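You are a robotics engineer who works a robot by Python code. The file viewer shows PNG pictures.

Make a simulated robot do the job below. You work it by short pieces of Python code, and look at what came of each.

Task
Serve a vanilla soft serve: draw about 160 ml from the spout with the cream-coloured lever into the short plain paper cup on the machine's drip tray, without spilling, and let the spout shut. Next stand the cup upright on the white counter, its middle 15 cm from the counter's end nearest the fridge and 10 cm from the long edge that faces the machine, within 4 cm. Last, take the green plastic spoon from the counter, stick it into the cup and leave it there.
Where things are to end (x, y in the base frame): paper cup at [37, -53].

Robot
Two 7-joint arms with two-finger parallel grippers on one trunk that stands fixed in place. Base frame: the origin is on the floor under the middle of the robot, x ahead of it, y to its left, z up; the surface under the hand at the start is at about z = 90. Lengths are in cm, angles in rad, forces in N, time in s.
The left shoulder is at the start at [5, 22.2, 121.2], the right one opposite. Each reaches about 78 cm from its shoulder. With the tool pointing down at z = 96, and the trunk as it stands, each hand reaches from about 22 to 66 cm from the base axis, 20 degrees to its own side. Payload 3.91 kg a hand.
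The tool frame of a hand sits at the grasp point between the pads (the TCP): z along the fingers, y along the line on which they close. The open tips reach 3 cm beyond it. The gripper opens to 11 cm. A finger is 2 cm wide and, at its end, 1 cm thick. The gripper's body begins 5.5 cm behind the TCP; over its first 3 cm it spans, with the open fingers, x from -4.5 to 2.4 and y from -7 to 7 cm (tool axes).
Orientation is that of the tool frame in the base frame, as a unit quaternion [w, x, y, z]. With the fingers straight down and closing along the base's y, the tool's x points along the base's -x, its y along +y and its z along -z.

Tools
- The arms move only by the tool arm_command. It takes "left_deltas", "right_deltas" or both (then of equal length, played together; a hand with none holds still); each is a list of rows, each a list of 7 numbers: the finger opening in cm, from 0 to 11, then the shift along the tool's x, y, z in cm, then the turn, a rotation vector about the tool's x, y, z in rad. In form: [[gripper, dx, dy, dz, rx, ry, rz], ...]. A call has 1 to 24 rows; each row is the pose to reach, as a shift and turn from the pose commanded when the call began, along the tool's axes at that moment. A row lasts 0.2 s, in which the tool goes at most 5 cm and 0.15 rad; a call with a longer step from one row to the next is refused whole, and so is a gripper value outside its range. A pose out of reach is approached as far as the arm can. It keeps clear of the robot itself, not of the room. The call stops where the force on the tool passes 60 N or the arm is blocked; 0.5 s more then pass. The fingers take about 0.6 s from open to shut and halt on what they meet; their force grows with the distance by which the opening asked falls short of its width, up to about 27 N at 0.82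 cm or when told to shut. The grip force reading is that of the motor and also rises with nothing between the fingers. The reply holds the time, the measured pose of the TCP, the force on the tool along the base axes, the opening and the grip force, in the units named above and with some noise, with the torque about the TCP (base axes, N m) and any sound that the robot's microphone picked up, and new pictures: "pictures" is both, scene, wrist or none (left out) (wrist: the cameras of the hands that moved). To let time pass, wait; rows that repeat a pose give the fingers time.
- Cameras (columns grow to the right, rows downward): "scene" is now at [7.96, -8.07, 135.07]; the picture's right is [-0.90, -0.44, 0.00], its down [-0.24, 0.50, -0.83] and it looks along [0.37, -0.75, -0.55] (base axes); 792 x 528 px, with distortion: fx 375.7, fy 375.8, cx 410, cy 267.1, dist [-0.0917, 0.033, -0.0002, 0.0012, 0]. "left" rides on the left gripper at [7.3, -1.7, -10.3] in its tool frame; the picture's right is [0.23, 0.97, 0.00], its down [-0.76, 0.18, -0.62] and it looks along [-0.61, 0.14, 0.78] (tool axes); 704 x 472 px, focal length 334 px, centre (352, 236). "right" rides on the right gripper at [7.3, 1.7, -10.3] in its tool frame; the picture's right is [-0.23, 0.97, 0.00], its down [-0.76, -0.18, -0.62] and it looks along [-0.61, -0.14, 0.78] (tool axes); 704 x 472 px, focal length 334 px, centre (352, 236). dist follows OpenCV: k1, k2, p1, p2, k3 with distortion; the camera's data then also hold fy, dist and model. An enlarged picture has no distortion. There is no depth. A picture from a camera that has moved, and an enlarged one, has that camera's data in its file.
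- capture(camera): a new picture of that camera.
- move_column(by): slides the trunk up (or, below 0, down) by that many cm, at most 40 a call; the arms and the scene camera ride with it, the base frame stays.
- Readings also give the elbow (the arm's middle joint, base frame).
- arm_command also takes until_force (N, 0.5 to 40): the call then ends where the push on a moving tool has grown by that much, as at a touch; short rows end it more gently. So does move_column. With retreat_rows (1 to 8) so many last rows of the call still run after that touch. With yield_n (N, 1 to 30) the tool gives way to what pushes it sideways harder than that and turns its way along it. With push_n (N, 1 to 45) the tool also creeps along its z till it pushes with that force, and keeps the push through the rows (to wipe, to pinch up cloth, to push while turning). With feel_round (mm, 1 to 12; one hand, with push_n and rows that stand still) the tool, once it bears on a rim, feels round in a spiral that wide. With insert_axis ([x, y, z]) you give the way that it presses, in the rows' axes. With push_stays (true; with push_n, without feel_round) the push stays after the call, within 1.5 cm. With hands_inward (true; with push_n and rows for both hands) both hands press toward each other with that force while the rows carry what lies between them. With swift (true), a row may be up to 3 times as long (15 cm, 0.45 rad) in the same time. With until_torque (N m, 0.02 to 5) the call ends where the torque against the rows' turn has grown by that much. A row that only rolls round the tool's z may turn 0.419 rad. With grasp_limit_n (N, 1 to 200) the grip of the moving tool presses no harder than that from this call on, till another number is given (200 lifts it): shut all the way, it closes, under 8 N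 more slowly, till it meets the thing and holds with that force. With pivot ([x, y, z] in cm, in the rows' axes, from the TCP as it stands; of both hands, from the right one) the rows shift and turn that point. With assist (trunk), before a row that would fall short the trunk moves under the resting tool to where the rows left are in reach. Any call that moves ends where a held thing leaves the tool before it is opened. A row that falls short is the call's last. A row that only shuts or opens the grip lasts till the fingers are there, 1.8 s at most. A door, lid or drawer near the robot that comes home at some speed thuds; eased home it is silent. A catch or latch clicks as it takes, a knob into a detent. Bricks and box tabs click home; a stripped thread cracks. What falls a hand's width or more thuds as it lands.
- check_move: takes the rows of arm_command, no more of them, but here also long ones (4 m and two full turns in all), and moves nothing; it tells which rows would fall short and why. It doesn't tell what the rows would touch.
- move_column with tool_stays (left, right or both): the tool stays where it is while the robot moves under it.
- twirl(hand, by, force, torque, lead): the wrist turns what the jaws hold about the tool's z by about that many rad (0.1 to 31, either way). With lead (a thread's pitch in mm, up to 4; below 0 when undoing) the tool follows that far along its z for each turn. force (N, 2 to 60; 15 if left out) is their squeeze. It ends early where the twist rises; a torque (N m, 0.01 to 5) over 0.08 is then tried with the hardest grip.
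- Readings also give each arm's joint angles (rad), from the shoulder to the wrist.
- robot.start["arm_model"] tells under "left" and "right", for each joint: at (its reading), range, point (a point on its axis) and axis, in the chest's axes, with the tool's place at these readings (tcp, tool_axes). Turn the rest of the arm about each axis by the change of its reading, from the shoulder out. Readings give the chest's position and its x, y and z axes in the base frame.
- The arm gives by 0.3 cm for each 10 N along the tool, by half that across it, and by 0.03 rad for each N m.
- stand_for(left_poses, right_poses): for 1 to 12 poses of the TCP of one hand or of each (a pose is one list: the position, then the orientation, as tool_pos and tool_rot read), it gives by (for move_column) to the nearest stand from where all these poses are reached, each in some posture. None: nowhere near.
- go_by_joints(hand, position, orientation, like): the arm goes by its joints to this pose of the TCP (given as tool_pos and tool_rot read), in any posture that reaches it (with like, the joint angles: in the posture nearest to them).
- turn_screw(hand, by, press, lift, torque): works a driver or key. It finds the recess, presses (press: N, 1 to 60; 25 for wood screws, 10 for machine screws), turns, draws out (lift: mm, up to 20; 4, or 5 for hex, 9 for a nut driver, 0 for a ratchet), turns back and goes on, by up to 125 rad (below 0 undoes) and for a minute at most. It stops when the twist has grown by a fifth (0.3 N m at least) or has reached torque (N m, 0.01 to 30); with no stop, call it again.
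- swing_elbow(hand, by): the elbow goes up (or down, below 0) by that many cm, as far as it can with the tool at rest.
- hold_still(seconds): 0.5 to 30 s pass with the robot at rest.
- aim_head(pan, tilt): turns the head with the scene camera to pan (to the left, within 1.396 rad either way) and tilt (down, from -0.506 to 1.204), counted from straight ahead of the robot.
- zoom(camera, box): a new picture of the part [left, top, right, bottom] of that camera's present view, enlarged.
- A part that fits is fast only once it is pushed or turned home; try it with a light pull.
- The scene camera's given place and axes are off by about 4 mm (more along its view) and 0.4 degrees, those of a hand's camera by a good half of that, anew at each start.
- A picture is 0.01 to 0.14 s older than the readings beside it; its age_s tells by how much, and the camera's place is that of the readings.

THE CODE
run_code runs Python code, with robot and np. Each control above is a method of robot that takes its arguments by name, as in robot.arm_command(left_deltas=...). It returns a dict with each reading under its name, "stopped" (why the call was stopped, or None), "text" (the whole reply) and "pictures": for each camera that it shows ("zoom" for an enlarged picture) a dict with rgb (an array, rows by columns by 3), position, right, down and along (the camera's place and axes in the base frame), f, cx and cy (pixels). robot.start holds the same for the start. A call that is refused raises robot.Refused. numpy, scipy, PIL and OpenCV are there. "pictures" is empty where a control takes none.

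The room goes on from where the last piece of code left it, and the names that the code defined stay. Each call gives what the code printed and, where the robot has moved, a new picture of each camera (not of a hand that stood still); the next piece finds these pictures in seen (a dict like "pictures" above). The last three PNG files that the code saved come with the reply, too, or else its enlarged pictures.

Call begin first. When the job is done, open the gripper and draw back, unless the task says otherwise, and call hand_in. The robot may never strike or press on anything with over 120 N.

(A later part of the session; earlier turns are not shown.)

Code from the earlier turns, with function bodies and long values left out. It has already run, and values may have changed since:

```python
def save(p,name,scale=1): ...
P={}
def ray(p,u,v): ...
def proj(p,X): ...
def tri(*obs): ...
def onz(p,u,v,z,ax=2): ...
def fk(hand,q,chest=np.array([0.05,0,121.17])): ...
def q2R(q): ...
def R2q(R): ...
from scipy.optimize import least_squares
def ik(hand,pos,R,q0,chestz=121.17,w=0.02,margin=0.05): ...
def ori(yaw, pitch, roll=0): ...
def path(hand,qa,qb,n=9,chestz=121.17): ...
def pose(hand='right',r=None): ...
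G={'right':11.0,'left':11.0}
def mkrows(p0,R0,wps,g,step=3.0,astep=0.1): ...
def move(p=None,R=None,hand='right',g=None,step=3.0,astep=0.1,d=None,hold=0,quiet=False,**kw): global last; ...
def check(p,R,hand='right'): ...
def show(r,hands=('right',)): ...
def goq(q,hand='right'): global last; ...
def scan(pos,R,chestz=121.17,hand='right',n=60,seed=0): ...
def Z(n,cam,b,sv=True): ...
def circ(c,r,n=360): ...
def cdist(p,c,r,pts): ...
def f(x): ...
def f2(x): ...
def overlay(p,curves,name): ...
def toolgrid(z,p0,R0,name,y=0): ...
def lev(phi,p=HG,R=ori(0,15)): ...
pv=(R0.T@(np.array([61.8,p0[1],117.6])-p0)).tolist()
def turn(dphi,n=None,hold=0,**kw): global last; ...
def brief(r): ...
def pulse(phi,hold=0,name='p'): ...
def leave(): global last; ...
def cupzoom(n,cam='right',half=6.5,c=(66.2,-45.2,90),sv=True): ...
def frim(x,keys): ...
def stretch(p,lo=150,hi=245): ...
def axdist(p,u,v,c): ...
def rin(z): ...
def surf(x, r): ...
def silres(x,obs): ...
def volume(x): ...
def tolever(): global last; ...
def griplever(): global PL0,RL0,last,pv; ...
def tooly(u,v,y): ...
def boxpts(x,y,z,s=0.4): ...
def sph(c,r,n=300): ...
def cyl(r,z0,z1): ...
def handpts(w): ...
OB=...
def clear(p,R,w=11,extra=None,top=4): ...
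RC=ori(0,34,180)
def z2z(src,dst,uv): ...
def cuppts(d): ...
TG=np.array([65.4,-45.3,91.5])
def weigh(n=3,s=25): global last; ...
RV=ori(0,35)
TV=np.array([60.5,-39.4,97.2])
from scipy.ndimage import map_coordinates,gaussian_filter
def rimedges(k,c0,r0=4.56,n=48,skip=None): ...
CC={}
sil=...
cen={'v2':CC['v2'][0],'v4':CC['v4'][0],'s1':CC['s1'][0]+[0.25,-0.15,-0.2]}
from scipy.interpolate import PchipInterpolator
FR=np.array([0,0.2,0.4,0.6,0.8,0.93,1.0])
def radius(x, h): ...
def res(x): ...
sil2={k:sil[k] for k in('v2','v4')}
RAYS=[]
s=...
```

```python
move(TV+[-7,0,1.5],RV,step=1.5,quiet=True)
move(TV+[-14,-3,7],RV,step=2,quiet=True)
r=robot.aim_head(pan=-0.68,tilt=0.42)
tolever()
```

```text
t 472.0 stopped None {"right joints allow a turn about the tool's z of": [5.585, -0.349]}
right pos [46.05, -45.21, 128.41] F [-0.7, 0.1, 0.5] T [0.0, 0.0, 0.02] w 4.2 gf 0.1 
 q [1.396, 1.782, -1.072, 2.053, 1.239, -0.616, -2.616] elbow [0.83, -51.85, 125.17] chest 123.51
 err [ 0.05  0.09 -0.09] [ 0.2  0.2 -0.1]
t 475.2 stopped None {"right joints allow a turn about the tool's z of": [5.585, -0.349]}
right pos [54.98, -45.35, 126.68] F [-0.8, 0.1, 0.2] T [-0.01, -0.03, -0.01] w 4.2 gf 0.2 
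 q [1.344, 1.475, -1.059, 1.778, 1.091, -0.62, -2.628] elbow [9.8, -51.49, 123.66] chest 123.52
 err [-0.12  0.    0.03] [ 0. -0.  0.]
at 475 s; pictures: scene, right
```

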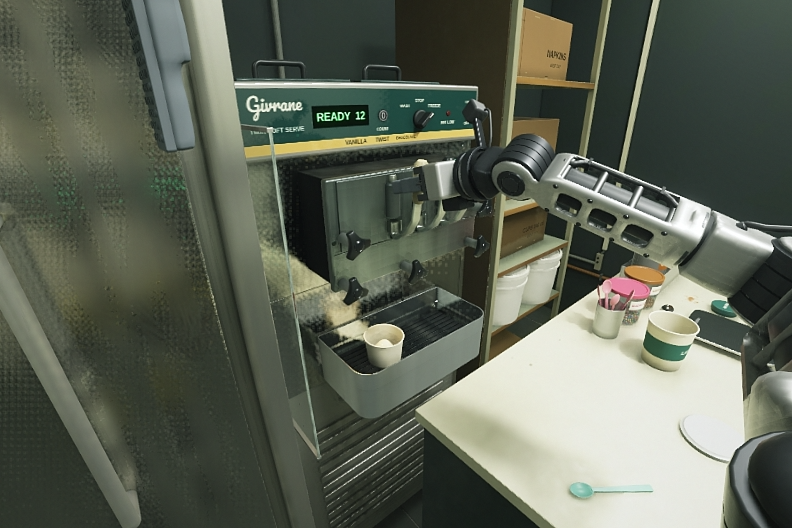

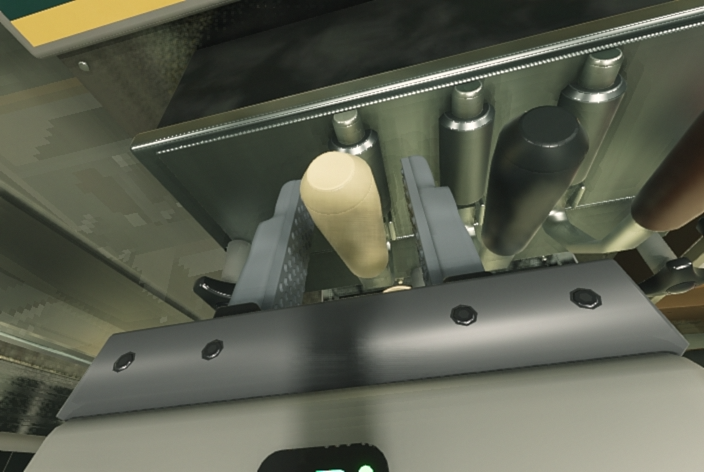

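```python
griplever()
hp=robot.capture(camera='scene')['pictures']['scene']
c=proj(hp,[66,-45.2,97])[0];BOX=[int(c[0]-95),int(c[1]-63),int(c[0]+95),int(c[1]+63)]
last=robot.hold_still(seconds=0.5);T0=last['time']
fr=[];ts=[]
r1=turn(0.24);ts.append(r1['time'])
for i in range(3):
    zr=robot.zoom(camera='scene',box=BOX);fr.append(zr['pictures']['zoom']);ts.append(zr.get('time'))
    rr_=robot.hold_still(seconds=0.5);ts.append(rr_['time'])
    if rr_['time']-T0>2.1: break
r2=turn(-0.24)
for i in range(3):
    fr.append(robot.zoom(camera='scene',box=BOX)['pictures']['zoom']);last=robot.hold_still(seconds=0.5)
print(T0,ts);brief(r1);brief(rr_);brief(r2)
save(np.hstack([f_['rgb'][80:500,305:505] for f_ in fr]),'seq.png',1.2)
```

```text
t 477.8 stopped None {'left_mean force': [0.12, -0.13, -0.15], 'right_mean force': [-0.27, -0.19, 0.15]}
right pos [54.97, -45.32, 126.69] F [-0.1, 0.1, 0.7] T [-0.01, 0.0, -0.04] w 2.24 gf 15.9 
 q [1.344, 1.475, -1.058, 1.778, 1.093, -0.62, -2.628] elbow [9.8, -51.49, 123.66] chest 123.52
478.3 [479.2, None, 479.9, None, 480.5]
t 479.2 None pos [53.24, -45.31, 124.81] phi 0.238 F [3.5, 0.9, 1.8] T [-0.07, 0.06, -0.1] w 2.24 {}
t 480.5 None pos [53.24, -45.31, 124.81] phi 0.238 F [4.8, 0.7, 3.2] T [-0.02, 0.04, -0.05] w 2.24 {}
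t 481.5 None pos [54.99, -45.25, 126.73] phi -0.006 F [1.9, 0.7, -1.1] T [-0.06, 0.06, -0.11] w 2.24 {}
at 483 s; pictures: scene, right, seq.png
```

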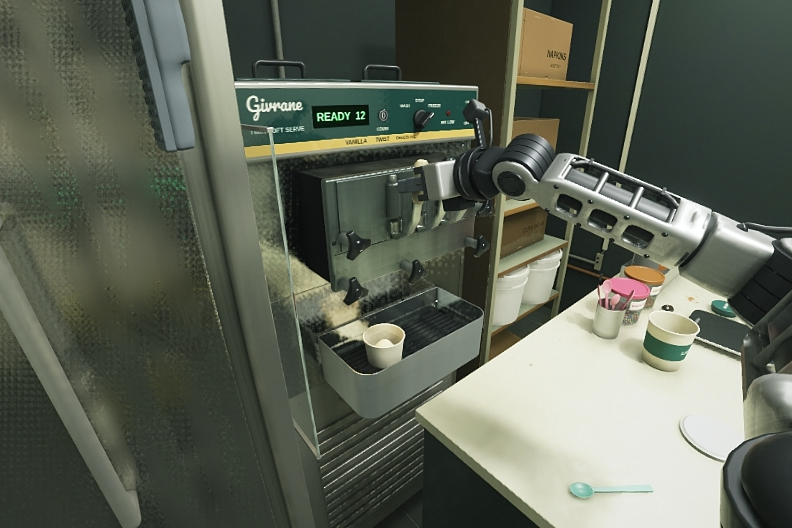

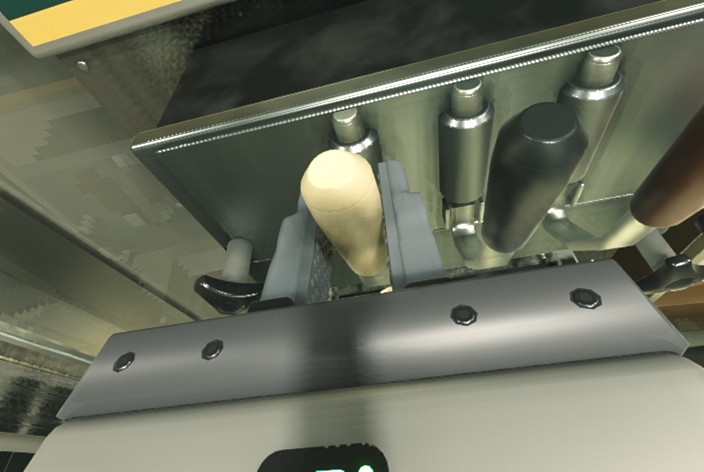

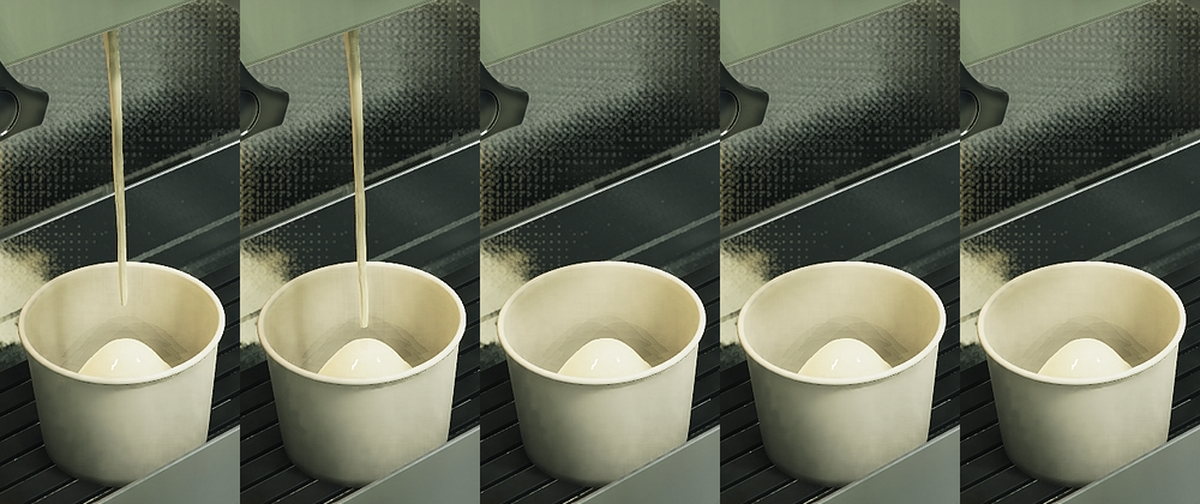

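```python
last=robot.hold_still(seconds=0.5);brief(last)
ph=[0.08,0.16,0.24]+[0.24]*15+[0.16,0.08,0.0]
last=robot.arm_command(right_deltas=[[0,0,0,0,0,f_,0] for f_ in ph],pivot=pv);brief(last)
last=robot.hold_still(seconds=2)
leave()
last=robot.hold_still(seconds=3)
Z('f1','scene',BOX)
c=proj(hp,[58,-48,121])[0];Z('f2','scene',[int(c[0]-90),int(c[1]-75),int(c[0]+90),int(c[1]+45)]);
```

```text
t 483.6 None pos [54.97, -45.25, 126.71] phi -0.003 F [2.5, 1.2, 0.6] T [-0.04, 0.02, -0.04] w 2.24 {}
t 488.2 None pos [54.95, -45.25, 126.7] phi -0.003 F [2.4, 2.3, 0.0] T [-0.01, 0.04, -0.03] w 2.26 {}
at 496 s; pictures: scene, right, f1.png, f2.png
```

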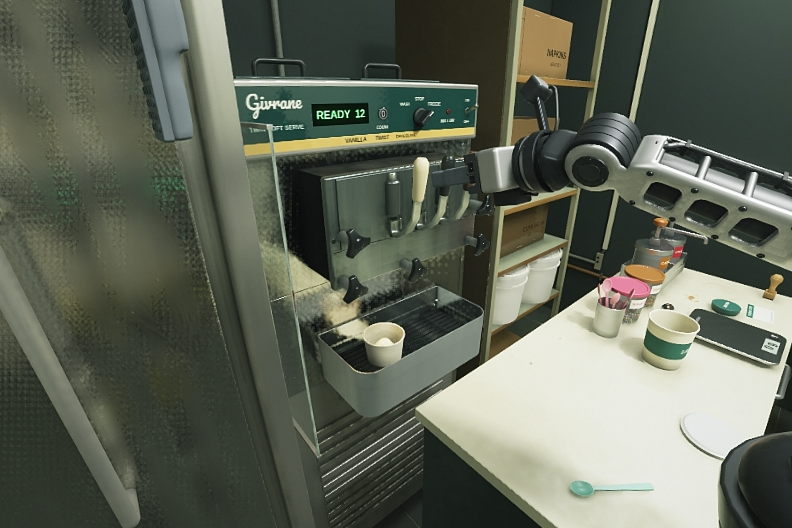

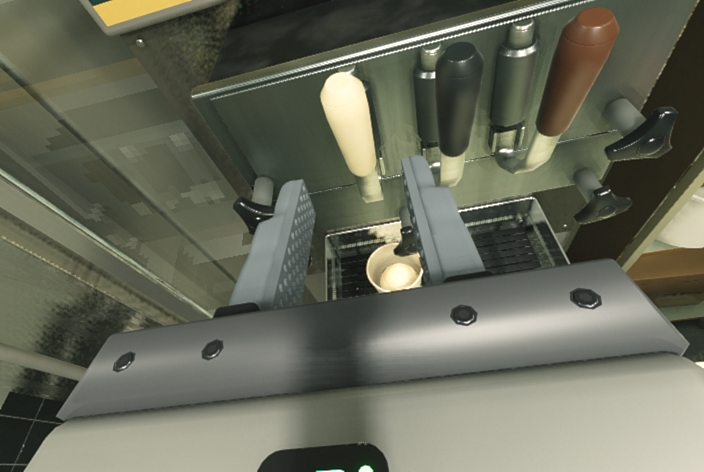

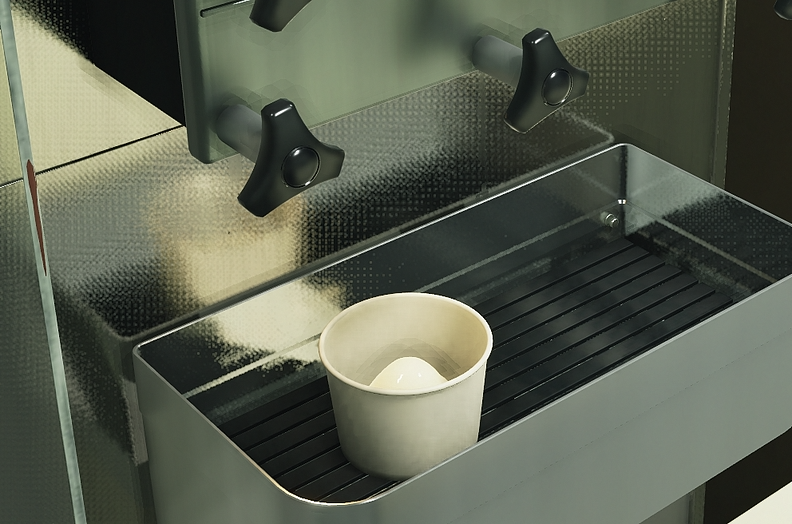

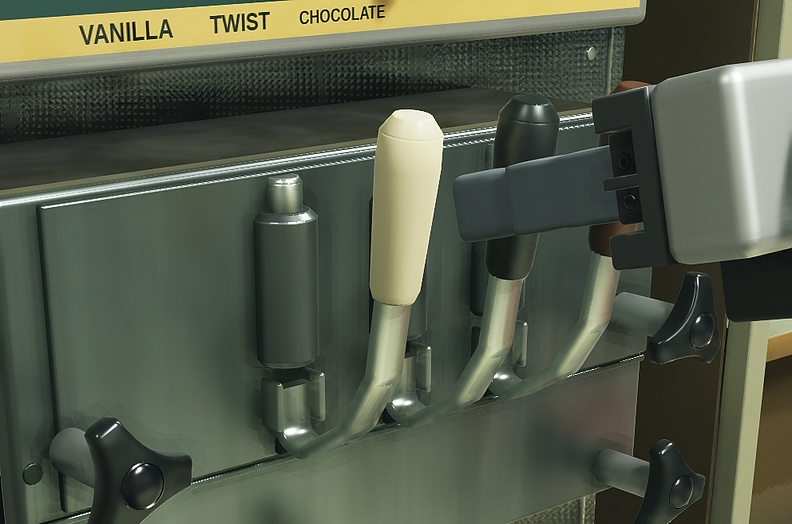

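```python
move([43,-50,126],ori(-5,10),quiet=True)
for rl in(90,180): move([43,-52,124],ori(-5,10,rl),step=4,astep=0.14,g=10.8,grasp_limit_n=200)
r=robot.aim_head(pan=-0.72,tilt=0.55)
move([45,-47,112],ori(0,25,180),quiet=True)
move(TG+[-18,0,13],RC,step=2)
move(TG+[-10,0.2,7.5],RC,step=1.5,until_force=4)
z=Z('a11','right',[260,50,450,180])
```

```text
t 499.4 stopped None {"right joints allow a turn about the tool's z of": [4.363, -4.887]}
right pos [43.03, -52.2, 123.88] F [-0.5, -0.1, 0.6] T [0.0, 0.01, 0.0] w 10.79 gf 0.1 
 q [1.679, 1.946, -1.499, 2.012, 1.206, -0.387, -1.168] elbow [-4.05, -50.67, 122.44] chest 123.36
 err [ 0.03 -0.2  -0.12] [-0.   0.5  0.3]
t 502.2 stopped None {"right joints allow a turn about the tool's z of": [2.967, -6.283]}
right pos [43.02, -51.92, 123.98] F [0.4, 0.4, -0.1] T [-0.04, 0.02, 0.0] w 10.79 gf 0.0 
 q [2.007, 1.953, -1.728, 2.028, 1.173, -0.499, 0.358] elbow [-3.37, -50.4, 119.23] chest 123.38
 err [ 0.02  0.08 -0.02] [ 0.4 -0.  -0.1]
t 506.0 stopped None {"right joints allow a turn about the tool's z of": [2.269, -3.84]}
right pos [47.47, -45.19, 104.37] F [0.8, -0.5, 0.5] T [0.02, 0.0, 0.01] w 10.79 gf 0.0 
 q [1.826, 1.651, -2.096, 1.951, 0.806, -0.459, 0.777] elbow [4.73, -51.95, 122.02] chest 123.31
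 err [ 0.07  0.11 -0.13] [-0.   0.2 -0.4]
t 510.3 stopped None {"right joints allow a turn about the tool's z of": [2.269, -4.712]}
right pos [55.32, -45.12, 99.34] F [0.1, 0.2, -0.5] T [0.02, 0.0, -0.03] w 10.79 gf 0.1 
 q [1.609, 1.312, -2.072, 1.6, 0.553, -0.276, 1.159] elbow [14.6, -50.59, 122.81] chest 123.31
 err [-0.08 -0.02  0.34] [0.  0.1 0.2]
at 510 s; pictures: scene, right, a11.png
```

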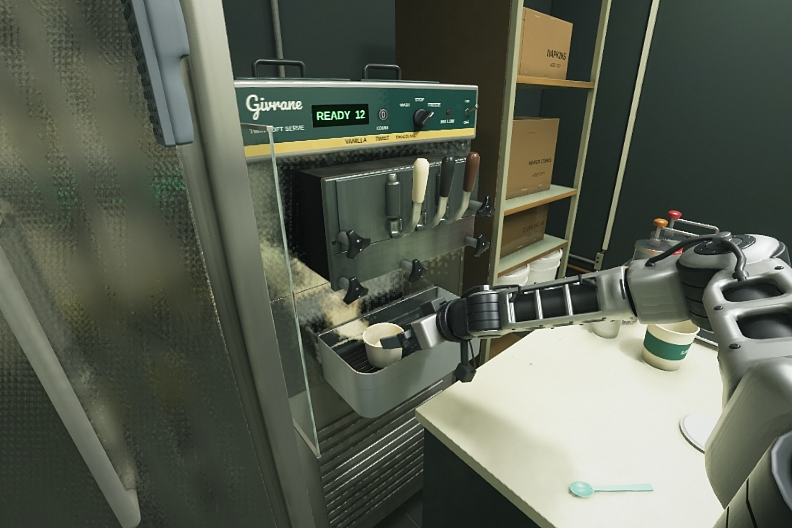

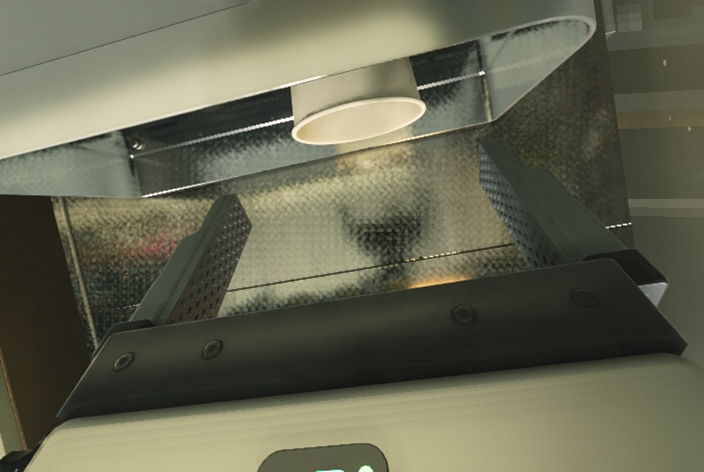

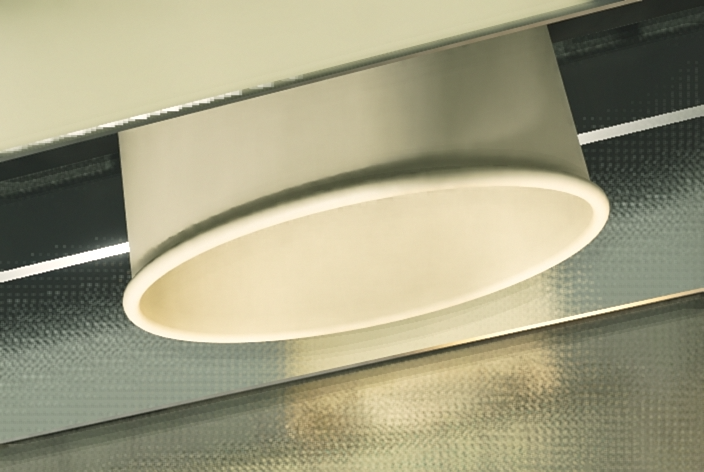

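```python
k='a11';a,b=(123,302),(609,208)
o,d1=ray(P[k],*a);_,d2=ray(P[k],*b);d=d1+d2;d/=np.linalg.norm(d);L=4.53/np.sin(np.arccos(d1@d2)/2);print(k,o+L*d,onz(P[k],(a[0]+b[0])/2,(a[1]+b[1])/2,66,0))
last=robot.swing_elbow(hand='right',by=-7);show(last)
TG=np.array([65.3,-45.05,91.45])
check(TG,RC)
move(TG+[-3.5,0,3.6],RC,step=1,until_force=3,quiet=True)
if not last['stopped']: move(TG+[-1,0,1.5],RC,step=0.8,until_force=2.5,quiet=True)
if not last['stopped']: move(TG,RC,step=0.5,until_force=2.5)
assert not last['stopped']
for w in (9.2,8.4,8.0,7.55):
    G['right']=w;last=robot.arm_command(right_deltas=[[w,0,0,0,0,0,0]]*5);print(w,last['right_gripper_width'],last['right_gripper_force'],last['right_mean force'])
move(d=[0,0,1.6],step=0.4)
last=robot.hold_still(seconds=1)
W2=weigh(2,30)
c=proj(robot.capture(camera='scene')['pictures']['scene'],[64,-45,92])[0];AB2=[int(c[0]-66),int(c[1]-44),int(c[0]+66),int(c[1]+44)]
Z('a12','scene',AB2);
```

```text
a11 [ 65.894 -44.787  92.591] [ 66.    -44.723  92.566]
t 512.4 stopped None {}
right pos [55.31, -45.17, 99.34] F [-1.1, -0.4, -0.2] T [0.0, 0.0, -0.01] w 10.79 gf 0.1 
 q [0.668, 1.295, -0.92, 1.6, 0.831, -0.435, 0.613] elbow [12.18, -50.2, 116.62] chest 123.28
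every row is in reach
t 518.8 stopped None {"right joints allow a turn about the tool's z of": [5.061, -6.283]}
right pos [65.31, -44.89, 91.28] F [-0.1, -0.6, -0.8] T [-0.02, -0.01, -0.01] w 10.79 gf 0.0 
 q [0.895, 0.834, -1.068, 0.899, 1.26, -0.307, -0.017] elbow [22.32, -43.13, 110.72] chest 123.29
 err [ 0.01  0.16 -0.17] [0.2 0.2 0.4]
9.2 9.21 0.1 [0.07, -0.02, 0.06]
8.4 8.39 0.5 [-0.13, -0.01, 0.21]
8.0 7.96 1.4 [-0.01, -0.16, 0.58]
7.55 7.58 2.5 [-0.22, 0.16, 1.13]
t 525.5 stopped None {"right joints allow a turn about the tool's z of": [5.061, -6.283]}
right pos [65.37, -44.88, 92.93] F [0.7, -0.8, -1.2] T [-0.02, 0.03, -0.02] w 7.57 gf 2.6 
 q [0.906, 0.866, -1.059, 0.958, 1.194, -0.346, 0.059] elbow [21.63, -43.73, 111.48] chest 123.29
 err [ 0.14  0.06 -0.21] [0.  0.3 0.2]
7.57 2.2 [0.02, 0.03, -1.35]
7.57 2.2 [0.07, 0.03, -1.33]
mean Fz -1.34
at 586 s; pictures: scene, right, a12.png
```

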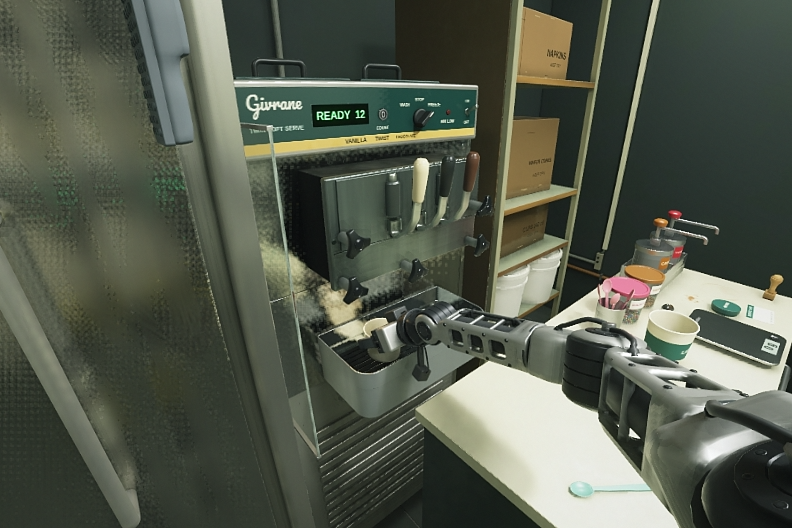

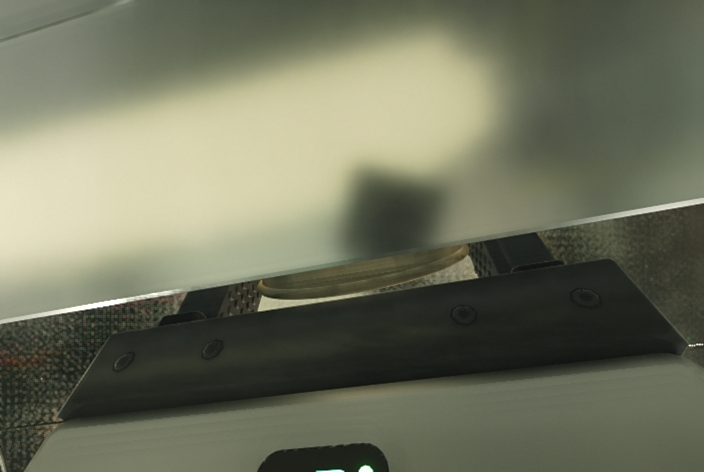

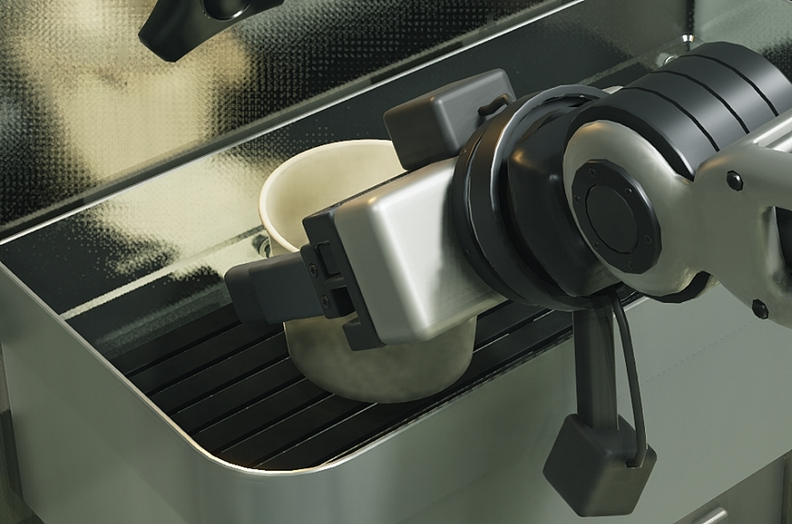

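```python
TG0=np.array([65.3,-44.95,91.35])
def cuppts(d): return np.concatenate([circ([65.9+d[0],-44.95+d[1],z+0.45+d[2]],3.65+(z-85.7)*0.15,40) for z in np.linspace(85.7,92.2,8)])
_H=handpts(7.6);_X=np.concatenate([v[::2] for v in _H.values()])@RC.T
_lo=np.array([[a for a,_ in b] for b in OB.values()]);_hi=np.array([[a for _,a in b] for b in OB.values()])
def cl(d):
    X=np.r_[_X+TG0+d,cuppts(d)];m=9
    for lo,hi in zip(_lo,_hi):
        dd=np.maximum(lo-X,X-hi);m=min(m,np.where((dd>0).any(1),np.linalg.norm(np.clip(dd,0,None),axis=1),dd.max(1)).min())
    return m
for dy in(0,2,3,4):
    print('dy',dy)
    for dz in(3,4,5,6,7,7.5,8,8.5): print(dz,[round(float(cl(np.array([dx,dy,dz]))),1) for dx in(0,-1,-2,-3,-3.5,-4,-4.5,-5,-6,-8)])
```

```text
dy 0
3 [1.8, 2.4, 2.0, 1.6, 1.1, 0.6, 0.1, -0.2, -0.2, -0.0]
4 [1.0, 1.5, 2.1, 1.7, 1.2, 0.8, 0.3, -0.1, -0.2, -0.0]
5 [0.4, 0.8, 1.2, 1.2, 1.3, 0.9, 0.4, 0.0, -0.2, -0.0]
6 [-0.2, 0.1, 0.2, 0.2, 0.4, 0.7, 0.6, 0.2, -0.2, -0.0]
7 [-0.8, -0.4, -0.8, -0.4, -0.2, -0.0, 0.2, 0.3, 0.3, 0.3]
7.5 [-0.8, -0.7, -1.1, -0.7, -0.5, -0.3, -0.2, 0.0, 0.6, 0.8]
8 [-1.0, -0.9, -1.1, -1.0, -0.8, -0.7, -0.5, -0.3, 0.3, 1.3]
8.5 [-1.1, -1.2, -1.1, -1.1, -1.2, -1.0, -0.8, -0.5, 0.3, 1.8]
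dy 2
3 [2.4, 2.4, 2.0, 1.6, 1.1, 0.6, 0.1, -0.2, -0.2, -0.0]
4 [1.7, 2.1, 2.2, 1.7, 1.2, 0.8, 0.3, -0.1, -0.2, -0.0]
5 [1.0, 1.2, 1.2, 1.2, 1.3, 0.9, 0.4, 0.0, -0.2, -0.0]
6 [0.3, 0.4, 0.4, 0.4, 0.6, 0.8, 0.6, 0.2, -0.2, -0.0]
7 [0.2, 0.2, 0.4, 0.4, 0.4, 0.4, 0.4, 0.3, 0.3, 0.3]
7.5 [-0.3, -0.1, 0.4, 0.4, 0.4, 0.4, 0.4, 0.4, 0.7, 0.8]
8 [-0.8, -0.3, 0.1, 0.4, 0.4, 0.4, 0.4, 0.4, 0.5, 1.3]
8.5 [-1.1, -0.6, -0.2, 0.2, 0.4, 0.4, 0.4, 0.4, 0.5, 1.8]
dy 3
3 [2.5, 2.4, 2.0, 1.6, 1.1, 0.6, 0.1, -0.2, -0.2, -0.0]
4 [2.2, 2.5, 2.5, 1.7, 1.2, 0.8, 0.3, -0.1, -0.2, -0.0]
5 [1.6, 1.8, 1.8, 1.8, 1.4, 0.9, 0.4, 0.0, -0.2, -0.0]
6 [1.2, 1.2, 1.4, 1.4, 1.4, 1.0, 0.6, 0.2, -0.2, -0.0]
7 [0.2, 0.3, 0.9, 1.4, 1.4, 1.2, 0.7, 0.3, 0.3, 0.3]
7.5 [-0.3, -0.1, 0.4, 1.0, 1.3, 1.4, 1.0, 0.8, 0.8, 0.8]
8 [-0.8, -0.3, 0.1, 0.6, 0.9, 1.2, 1.4, 1.3, 1.3, 1.3]
8.5 [-1.1, -0.6, -0.2, 0.2, 0.4, 0.7, 1.0, 1.3, 1.4, 1.8]
dy 4
3 [1.5, 1.5, 1.5, 1.5, 1.1, 0.6, 0.1, -0.2, -0.2, -0.0]
4 [1.5, 1.5, 1.5, 1.5, 1.2, 0.8, 0.3, -0.1, -0.2, -0.0]
5 [1.8, 1.8, 1.8, 1.8, 1.4, 0.9, 0.4, 0.0, -0.2, -0.0]
6 [1.2, 1.2, 1.7, 2.0, 1.5, 1.0, 0.6, 0.2, -0.2, -0.0]
7 [0.2, 0.3, 0.9, 1.4, 1.7, 1.2, 0.7, 0.3, 0.3, 0.3]
7.5 [-0.3, -0.1, 0.4, 1.0, 1.3, 1.4, 1.0, 0.8, 0.8, 0.8]
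8 [-0.8, -0.3, 0.1, 0.6, 0.9, 1.2, 1.4, 1.3, 1.3, 1.3]
8.5 [-1.1, -0.6, -0.2, 0.2, 0.4, 0.7, 1.0, 1.3, 1.7, 1.8]
at 586 s; pictures: none, as the robot has not moved
```

```python
def through(wps,step=0.8,astep=0.1,**kw):
    global last
    p0,R0=pose();rows=mkrows(p0,R0,wps,G['right'],step,astep);assert len(rows)<=24,len(rows)
    last=robot.arm_command(right_deltas=rows,**kw);show(last);print(' d',(pose()[0]-wps[-1][0]).round(2));return last
through([(TG0+d,RC) for d in [(-2,3.4,4),(-3,3.6,6),(-3.6,3.6,7.3)]],step=0.5,until_force=2.5)
c=proj(robot.capture(camera='scene')['pictures']['scene'],[60,-42,98])[0];AB3=[int(c[0]-90),int(c[1]-60),int(c[0]+90),int(c[1]+60)]
Z('a13','scene',AB3);
```

```text
t 590.4 stopped None {"right joints allow a turn about the tool's z of": [5.236, -5.061]}
right pos [61.54, -41.38, 98.76] F [0.1, -0.5, -1.8] T [0.02, 0.01, -0.01] w 7.57 gf 2.1 
 q [0.813, 1.042, -0.932, 1.405, 0.813, -0.55, 0.508] elbow [17.85, -46.94, 112.84] chest 123.29
 d [-0.16 -0.03  0.11]
at 590 s; pictures: scene, right, a13.png
```

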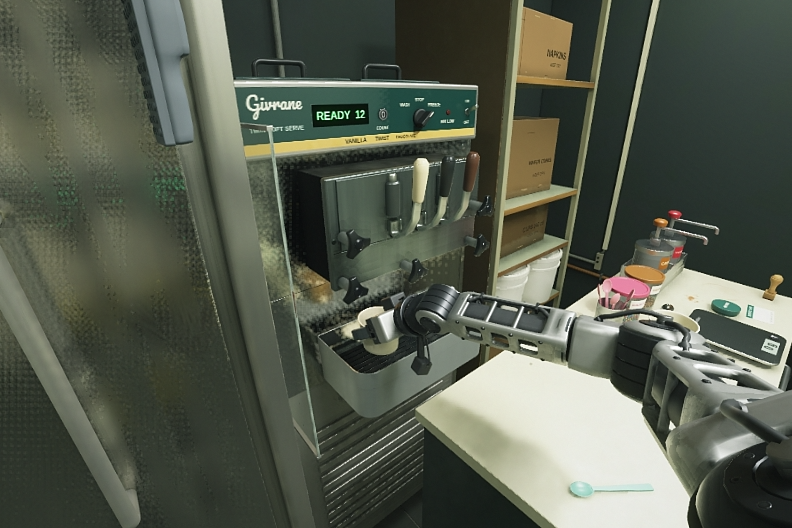

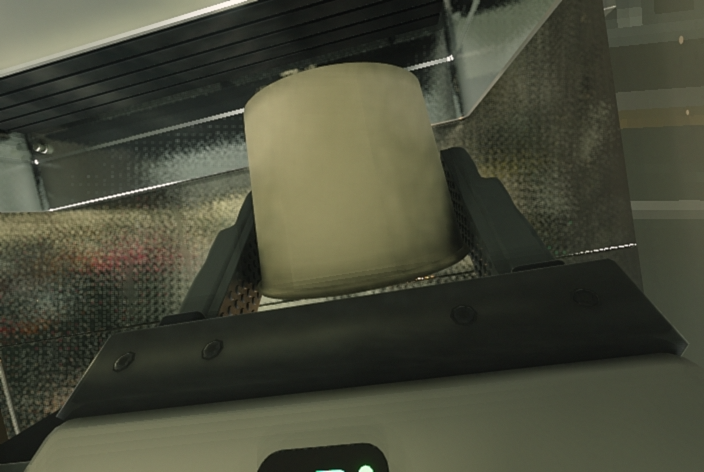

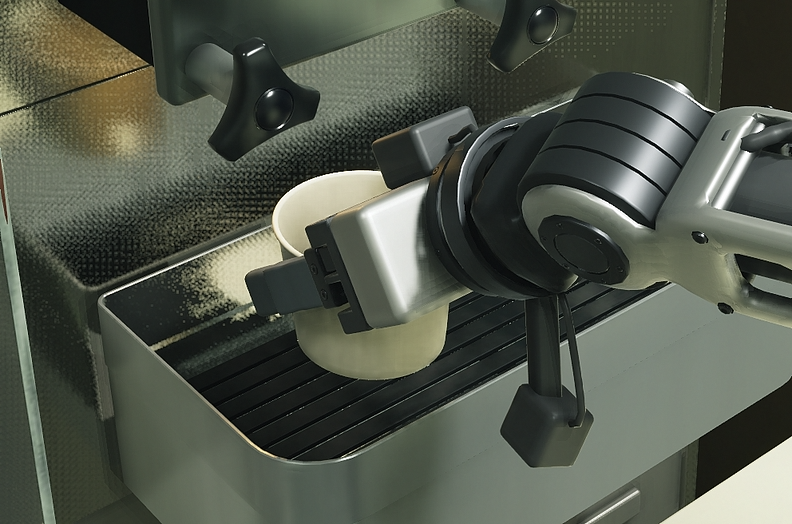

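```python
through([(TG0+d,RC) for d in [(-4.7,3.6,8.3),(-8,3.6,8.8),(-13,3.2,9.3)]],step=0.6,until_force=2.5)
assert not last['stopped']
RP=ori(-25,34,180);hd=np.array([np.cos(np.radians(-25)),np.sin(np.radians(-25)),0])
TP=np.array([37.1,-53,95.2])-0.55*hd
check(TP+[0,0,4],RP);check(TP,RP)
through([(TP+[0,0,4.5],RP)],step=1.0)
r=robot.aim_head(pan=-1.0,tilt=0.7)
```

```text
t 594.8 stopped None {"right joints allow a turn about the tool's z of": [5.411, -4.189]}
right pos [52.51, -41.66, 100.62] F [-1.0, 0.6, -1.0] T [-0.01, 0.03, 0.01] w 7.57 gf 2.4 
 q [0.557, 1.363, -0.834, 1.815, 0.627, -0.527, 0.862] elbow [10.11, -51.24, 117.4] chest 123.29
 d [ 0.21  0.09 -0.03]
every row is in reach
every row is in reach
t 599.2 stopped None {"right joints allow a turn about the tool's z of": [2.618, -6.283]}
right pos [36.58, -52.85, 99.76] F [0.2, -0.9, -1.8] T [0.04, -0.01, 0.01] w 7.57 gf 3.2 
 q [0.44, 1.894, -1.196, 2.115, -0.141, -0.621, 2.098] elbow [2.4, -51.09, 130.38] chest 123.29
 d [-0.02 -0.08  0.06]
at 600 s; pictures: scene, right
```

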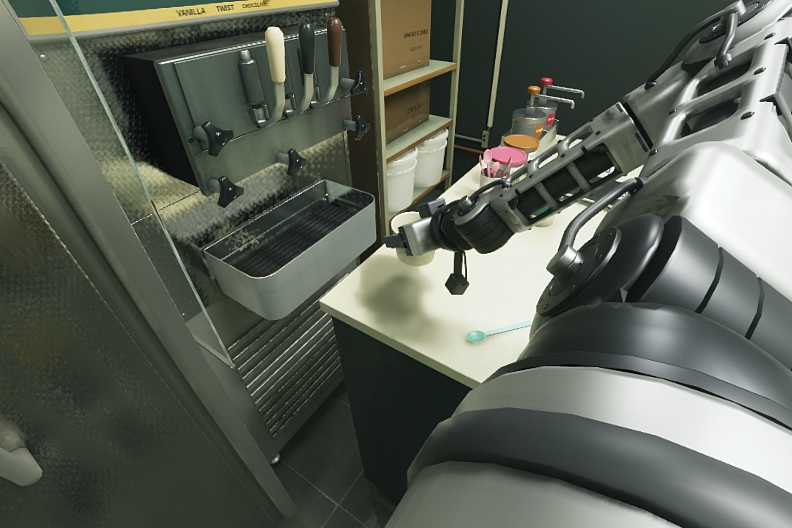

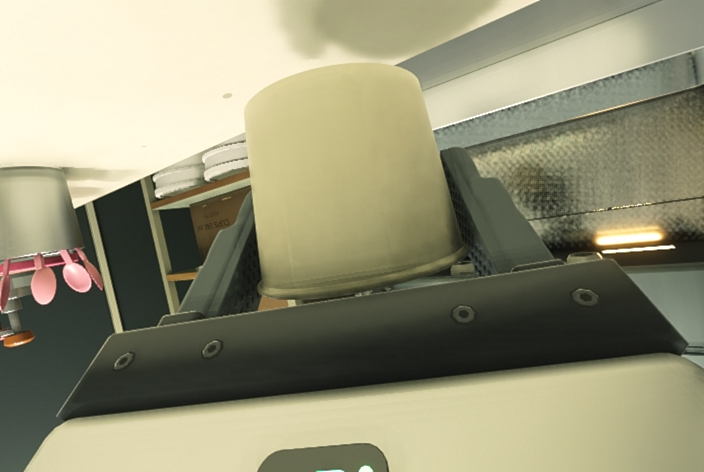

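```python
move(TP+[0,0,1.2],RP,step=0.5,until_force=2.5)
for i in range(8):
    move(d=[0,0,-0.3],step=0.15,quiet=True)
    last=robot.hold_still(seconds=1.5);print(last['right_tool_pos'],last['right_mean force'])
    if last['right_mean force'][2]>-0.6: break
```

```text
t 602.2 stopped None {"right joints allow a turn about the tool's z of": [1.047, -6.283]}
right pos [36.6, -52.66, 96.25] F [0.6, 0.1, -1.5] T [0.01, 0.0, 0.03] w 7.57 gf 2.9 
 q [0.442, 1.799, -1.264, 2.054, -0.25, -0.656, 2.155] elbow [3.49, -51.5, 127.96] chest 123.29
 err [-0.    0.11 -0.15] [-0.1  0.1 -0.1]
[36.56, -52.76, 96.03] [-0.11, -0.02, -1.19]
[36.54, -52.86, 95.66] [-0.07, -0.14, -1.25]
[36.5, -52.72, 95.54] [-0.12, 0.18, -1.51]
[36.44, -52.73, 95.19] [0.08, 0.2, -1.27]
[36.47, -52.76, 94.91] [0.23, -0.13, -1.37]
[36.37, -52.7, 94.75] [-0.2, -0.33, 0.48]
at 615 s; pictures: scene, right
```

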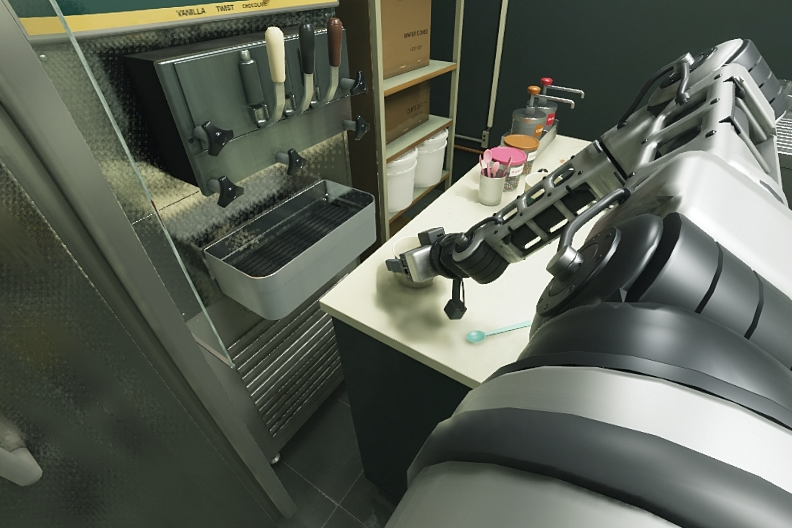

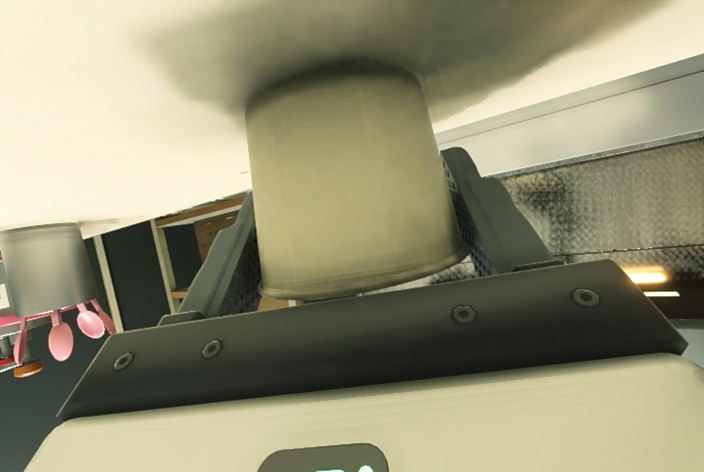

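```python
for w in(8.2,9,10.8):
    G['right']=w;last=robot.arm_command(right_deltas=[[w,0,0,0,0,0,0]]*2)
move(d=-1.5*hd+[0,0,4],step=1,until_force=3,quiet=True)
move(d=[2,-2,12],step=2)
cupzoom('s2','scene',7,c=(37,-53,94));
```

```text
t 621.8 stopped None {"right joints allow a turn about the tool's z of": [2.094, -6.109]}
right pos [37.29, -53.83, 110.64] F [0.4, 0.4, 0.4] T [0.01, 0.0, -0.02] w 10.75 gf 0.0 
 q [0.346, 2.215, -0.923, 2.166, 0.229, -0.415, 1.979] elbow [0.3, -46.85, 139.3] chest 123.29
 err [ 0.18  0.19 -0.2 ] [-0.   0.  -0.2]
at 622 s; pictures: scene, right, s2.png
```

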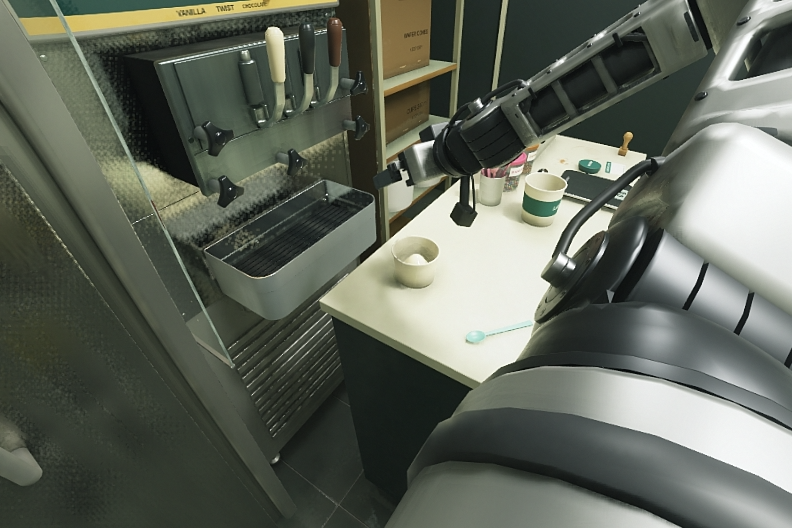

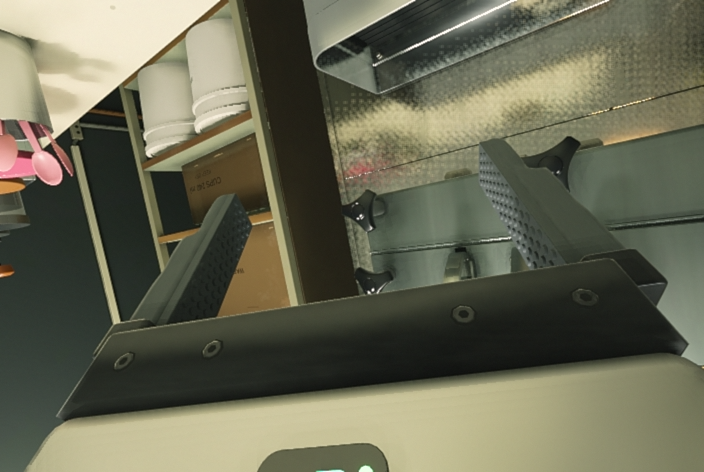

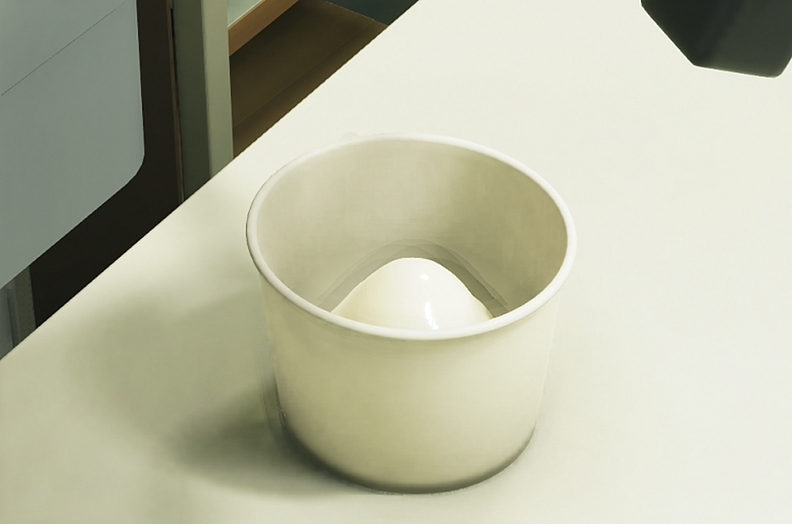

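```python
pts=[(247,232),(268,178),(330,143),(420,133),(500,151),(560,195),(576,245),(555,292),(490,328),(420,340),(330,321),(268,280)]
s=least_squares(lambda x:cdist(P['s2'],[x[0],x[1],95.9],x[2],pts),[37,-53,4.55],diff_step=1e-4);print('cup',s.x)
bowl=onz(P['zs'],228,240,90.2);tip=onz(P['zs'],162,232,90.3);end=onz(P['zs'],603,228,89.8);neck=onz(P['zs'],288,238,90.2)
print(tip,bowl,neck,end,np.linalg.norm(tip-end));ax=(neck-end)[:2];ax/=np.linalg.norm(ax);HS=np.degrees(np.arctan2(ax[1],ax[0]));print(HS)
RS=ori(HS,90,180);print(RS)
GS=np.r_[end[:2]+2.0*ax,103]
check(GS+[6,0,5],RS);check(GS,RS);check(np.r_[GS[:2],92.7],RS)
move([28,-53,110],ori(0,65,180),g=4,step=2)
move(GS,RS,step=2)
```

```text
cup [ 36.216 -52.285   4.339]
[ 21.547 -43.869  90.3  ] [ 20.304 -44.981  90.2  ] [ 19.277 -46.167  90.2  ] [ 13.872 -52.813  89.8  ] 11.7960591135461
50.883888805849814
[[-0.631 -0.776  0.   ]
 [-0.776  0.631  0.   ]
 [-0.    -0.    -1.   ]]
every row is in reach
every row is in reach
every row is in reach
t 623.6 stopped None {"right joints allow a turn about the tool's z of": [1.047, -5.934]}
right pos [27.81, -53.33, 110.01] F [0.5, 0.5, 0.4] T [0.02, 0.01, 0.04] w 4.03 gf 0.2 
 q [0.082, 2.562, -1.016, 2.012, 0.037, 0.466, 1.993] elbow [4.09, -39.74, 147.43] chest 123.26
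 err [-0.19 -0.33  0.01] [-0.   0.4  0.1]
t 626.1 stopped None {"right joints allow a turn about the tool's z of": [1.571, -5.061]}
right pos [15.35, -51.02, 102.77] F [0.4, 1.0, -0.3] T [0.0, -0.02, 0.01] w 4.03 gf 0.1 
 q [-0.014, 2.552, -1.183, 2.18, -0.463, 0.442, 1.435] elbow [5.93, -40.44, 147.1] chest 123.27
 err [ 0.22  0.24 -0.23] [ 0.1 -0.5 -0.2]
at 626 s; pictures: scene, right
```

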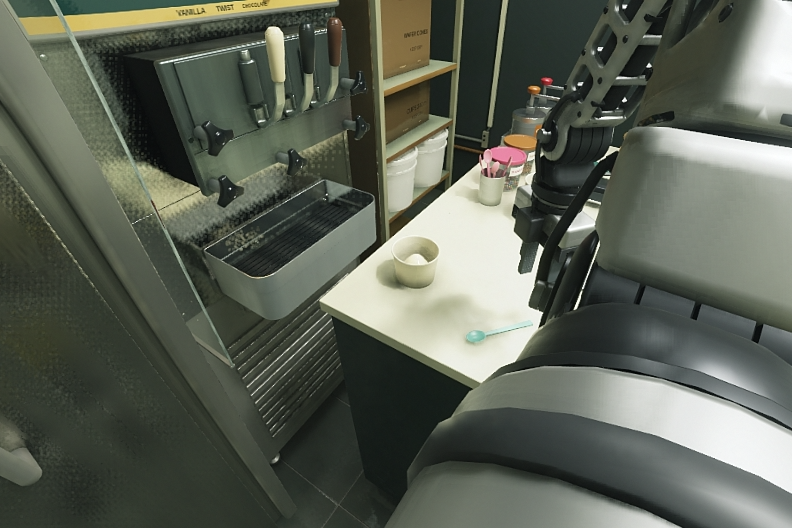

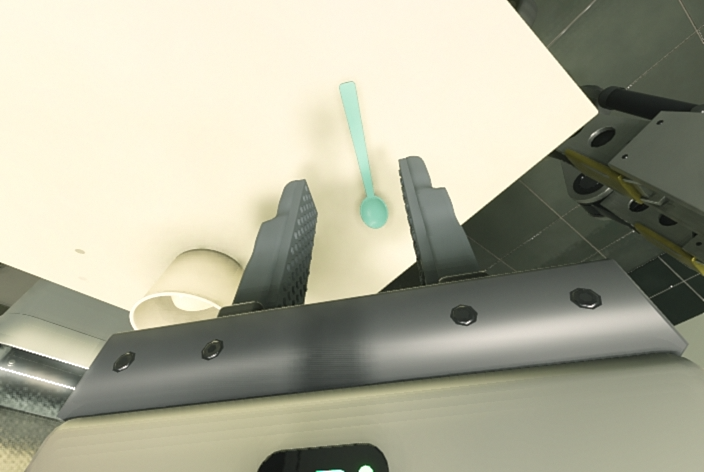

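```python
P['r9']=seen['right']
e=onz(P['r9'],347.5,82,90.0);t=onz(P['r9'],376,228,90.5);n=onz(P['r9'],369.5,195,90.5);print(e,n,t,np.linalg.norm(e-t))
print(tri((P['r9'],347.5,82),(P['zs'],603,228)),tri((P['r9'],373,212),(P['zs'],228,240)))
ax=(n-e)[:2];ax/=np.linalg.norm(ax);HS=np.degrees(np.arctan2(ax[1],ax[0]));print(HS);RS=ori(HS,90,180)
GS=np.r_[e[:2]+2.0*ax,95.5]
move(GS,RS,g=3,step=1.5,until_force=4)
Z('k1','right',[270,110,450,330]);
```

```text
[ 14.087 -52.572  90.   ] [ 19.548 -46.255  90.5  ] [ 21.731 -43.74   90.5  ] 11.690799924759684
(array([ 13.961, -52.572,  90.075]), array([0.109, 0.109])) (array([ 20.465, -44.932,  90.381]), array([0.201, 0.201]))
49.159997016383
t 629.5 stopped None {"right joints allow a turn about the tool's z of": [2.967, -5.236]}
right pos [15.12, -51.19, 95.44] F [0.9, 0.6, -0.3] T [-0.04, -0.02, -0.01] w 3.04 gf 0.0 
 q [-0.227, 2.349, -1.122, 2.129, -0.478, 0.22, 1.489] elbow [10.43, -44.61, 142.24] chest 123.27
 err [-0.28 -0.13 -0.06] [-0.3  0.1  0.1]
at 630 s; pictures: scene, right, k1.png
```

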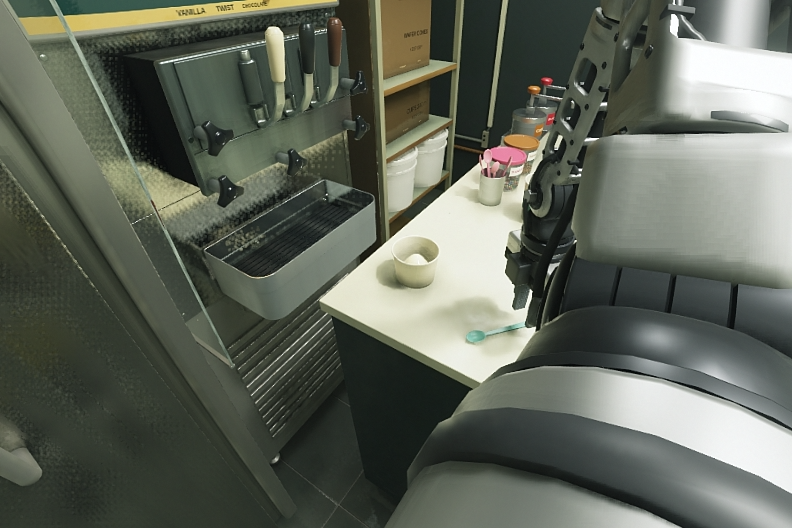

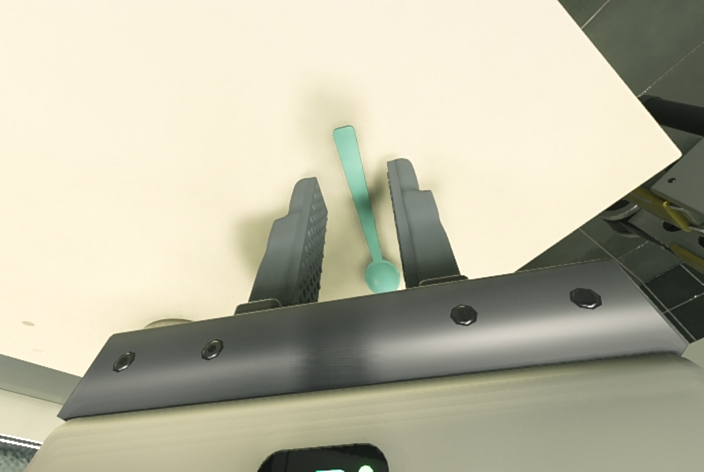

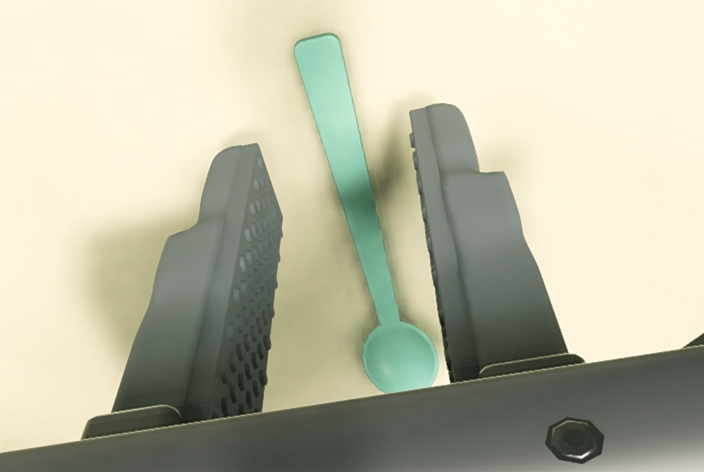

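```python
p0,R0=pose()
move(np.r_[GS[:2]-0.15*ax,93.7],RS,step=0.5,until_force=3,quiet=True)
move(np.r_[GS[:2]-0.15*ax,92.3],RS,step=0.1,until_force=2)
last=robot.hold_still(seconds=1);print(last['right_tool_pos'],last['right_mean force'])
```

```text
t 633.6 stopped stopped in row 12 (right hand): the force on the tool changed by as much as was asked; the commanded pose now lies on the row's line, as far along as the tool got {"right joints allow a turn about the tool's z of": [3.142, -5.236], 'stopped in row 12 (right hand)': "the force on the tool changed by as much as was asked; the commanded pose now lies on the row's line, as far along as the tool got"}
right pos [15.41, -51.29, 93.0] F [0.4, 0.1, 0.4] T [0.0, 0.03, -0.01] w 3.04 gf 0.1 
 q [-0.319, 2.279, -1.07, 2.093, -0.476, 0.164, 1.506] elbow [11.52, -46.05, 140.25] chest 123.26
 err [ 0.11 -0.12  0.7 ] [ 0.   0.3 -0.2]
[15.41, -51.3, 93.0] [-0.28, -0.02, 0.3]
at 635 s; pictures: scene, right
```

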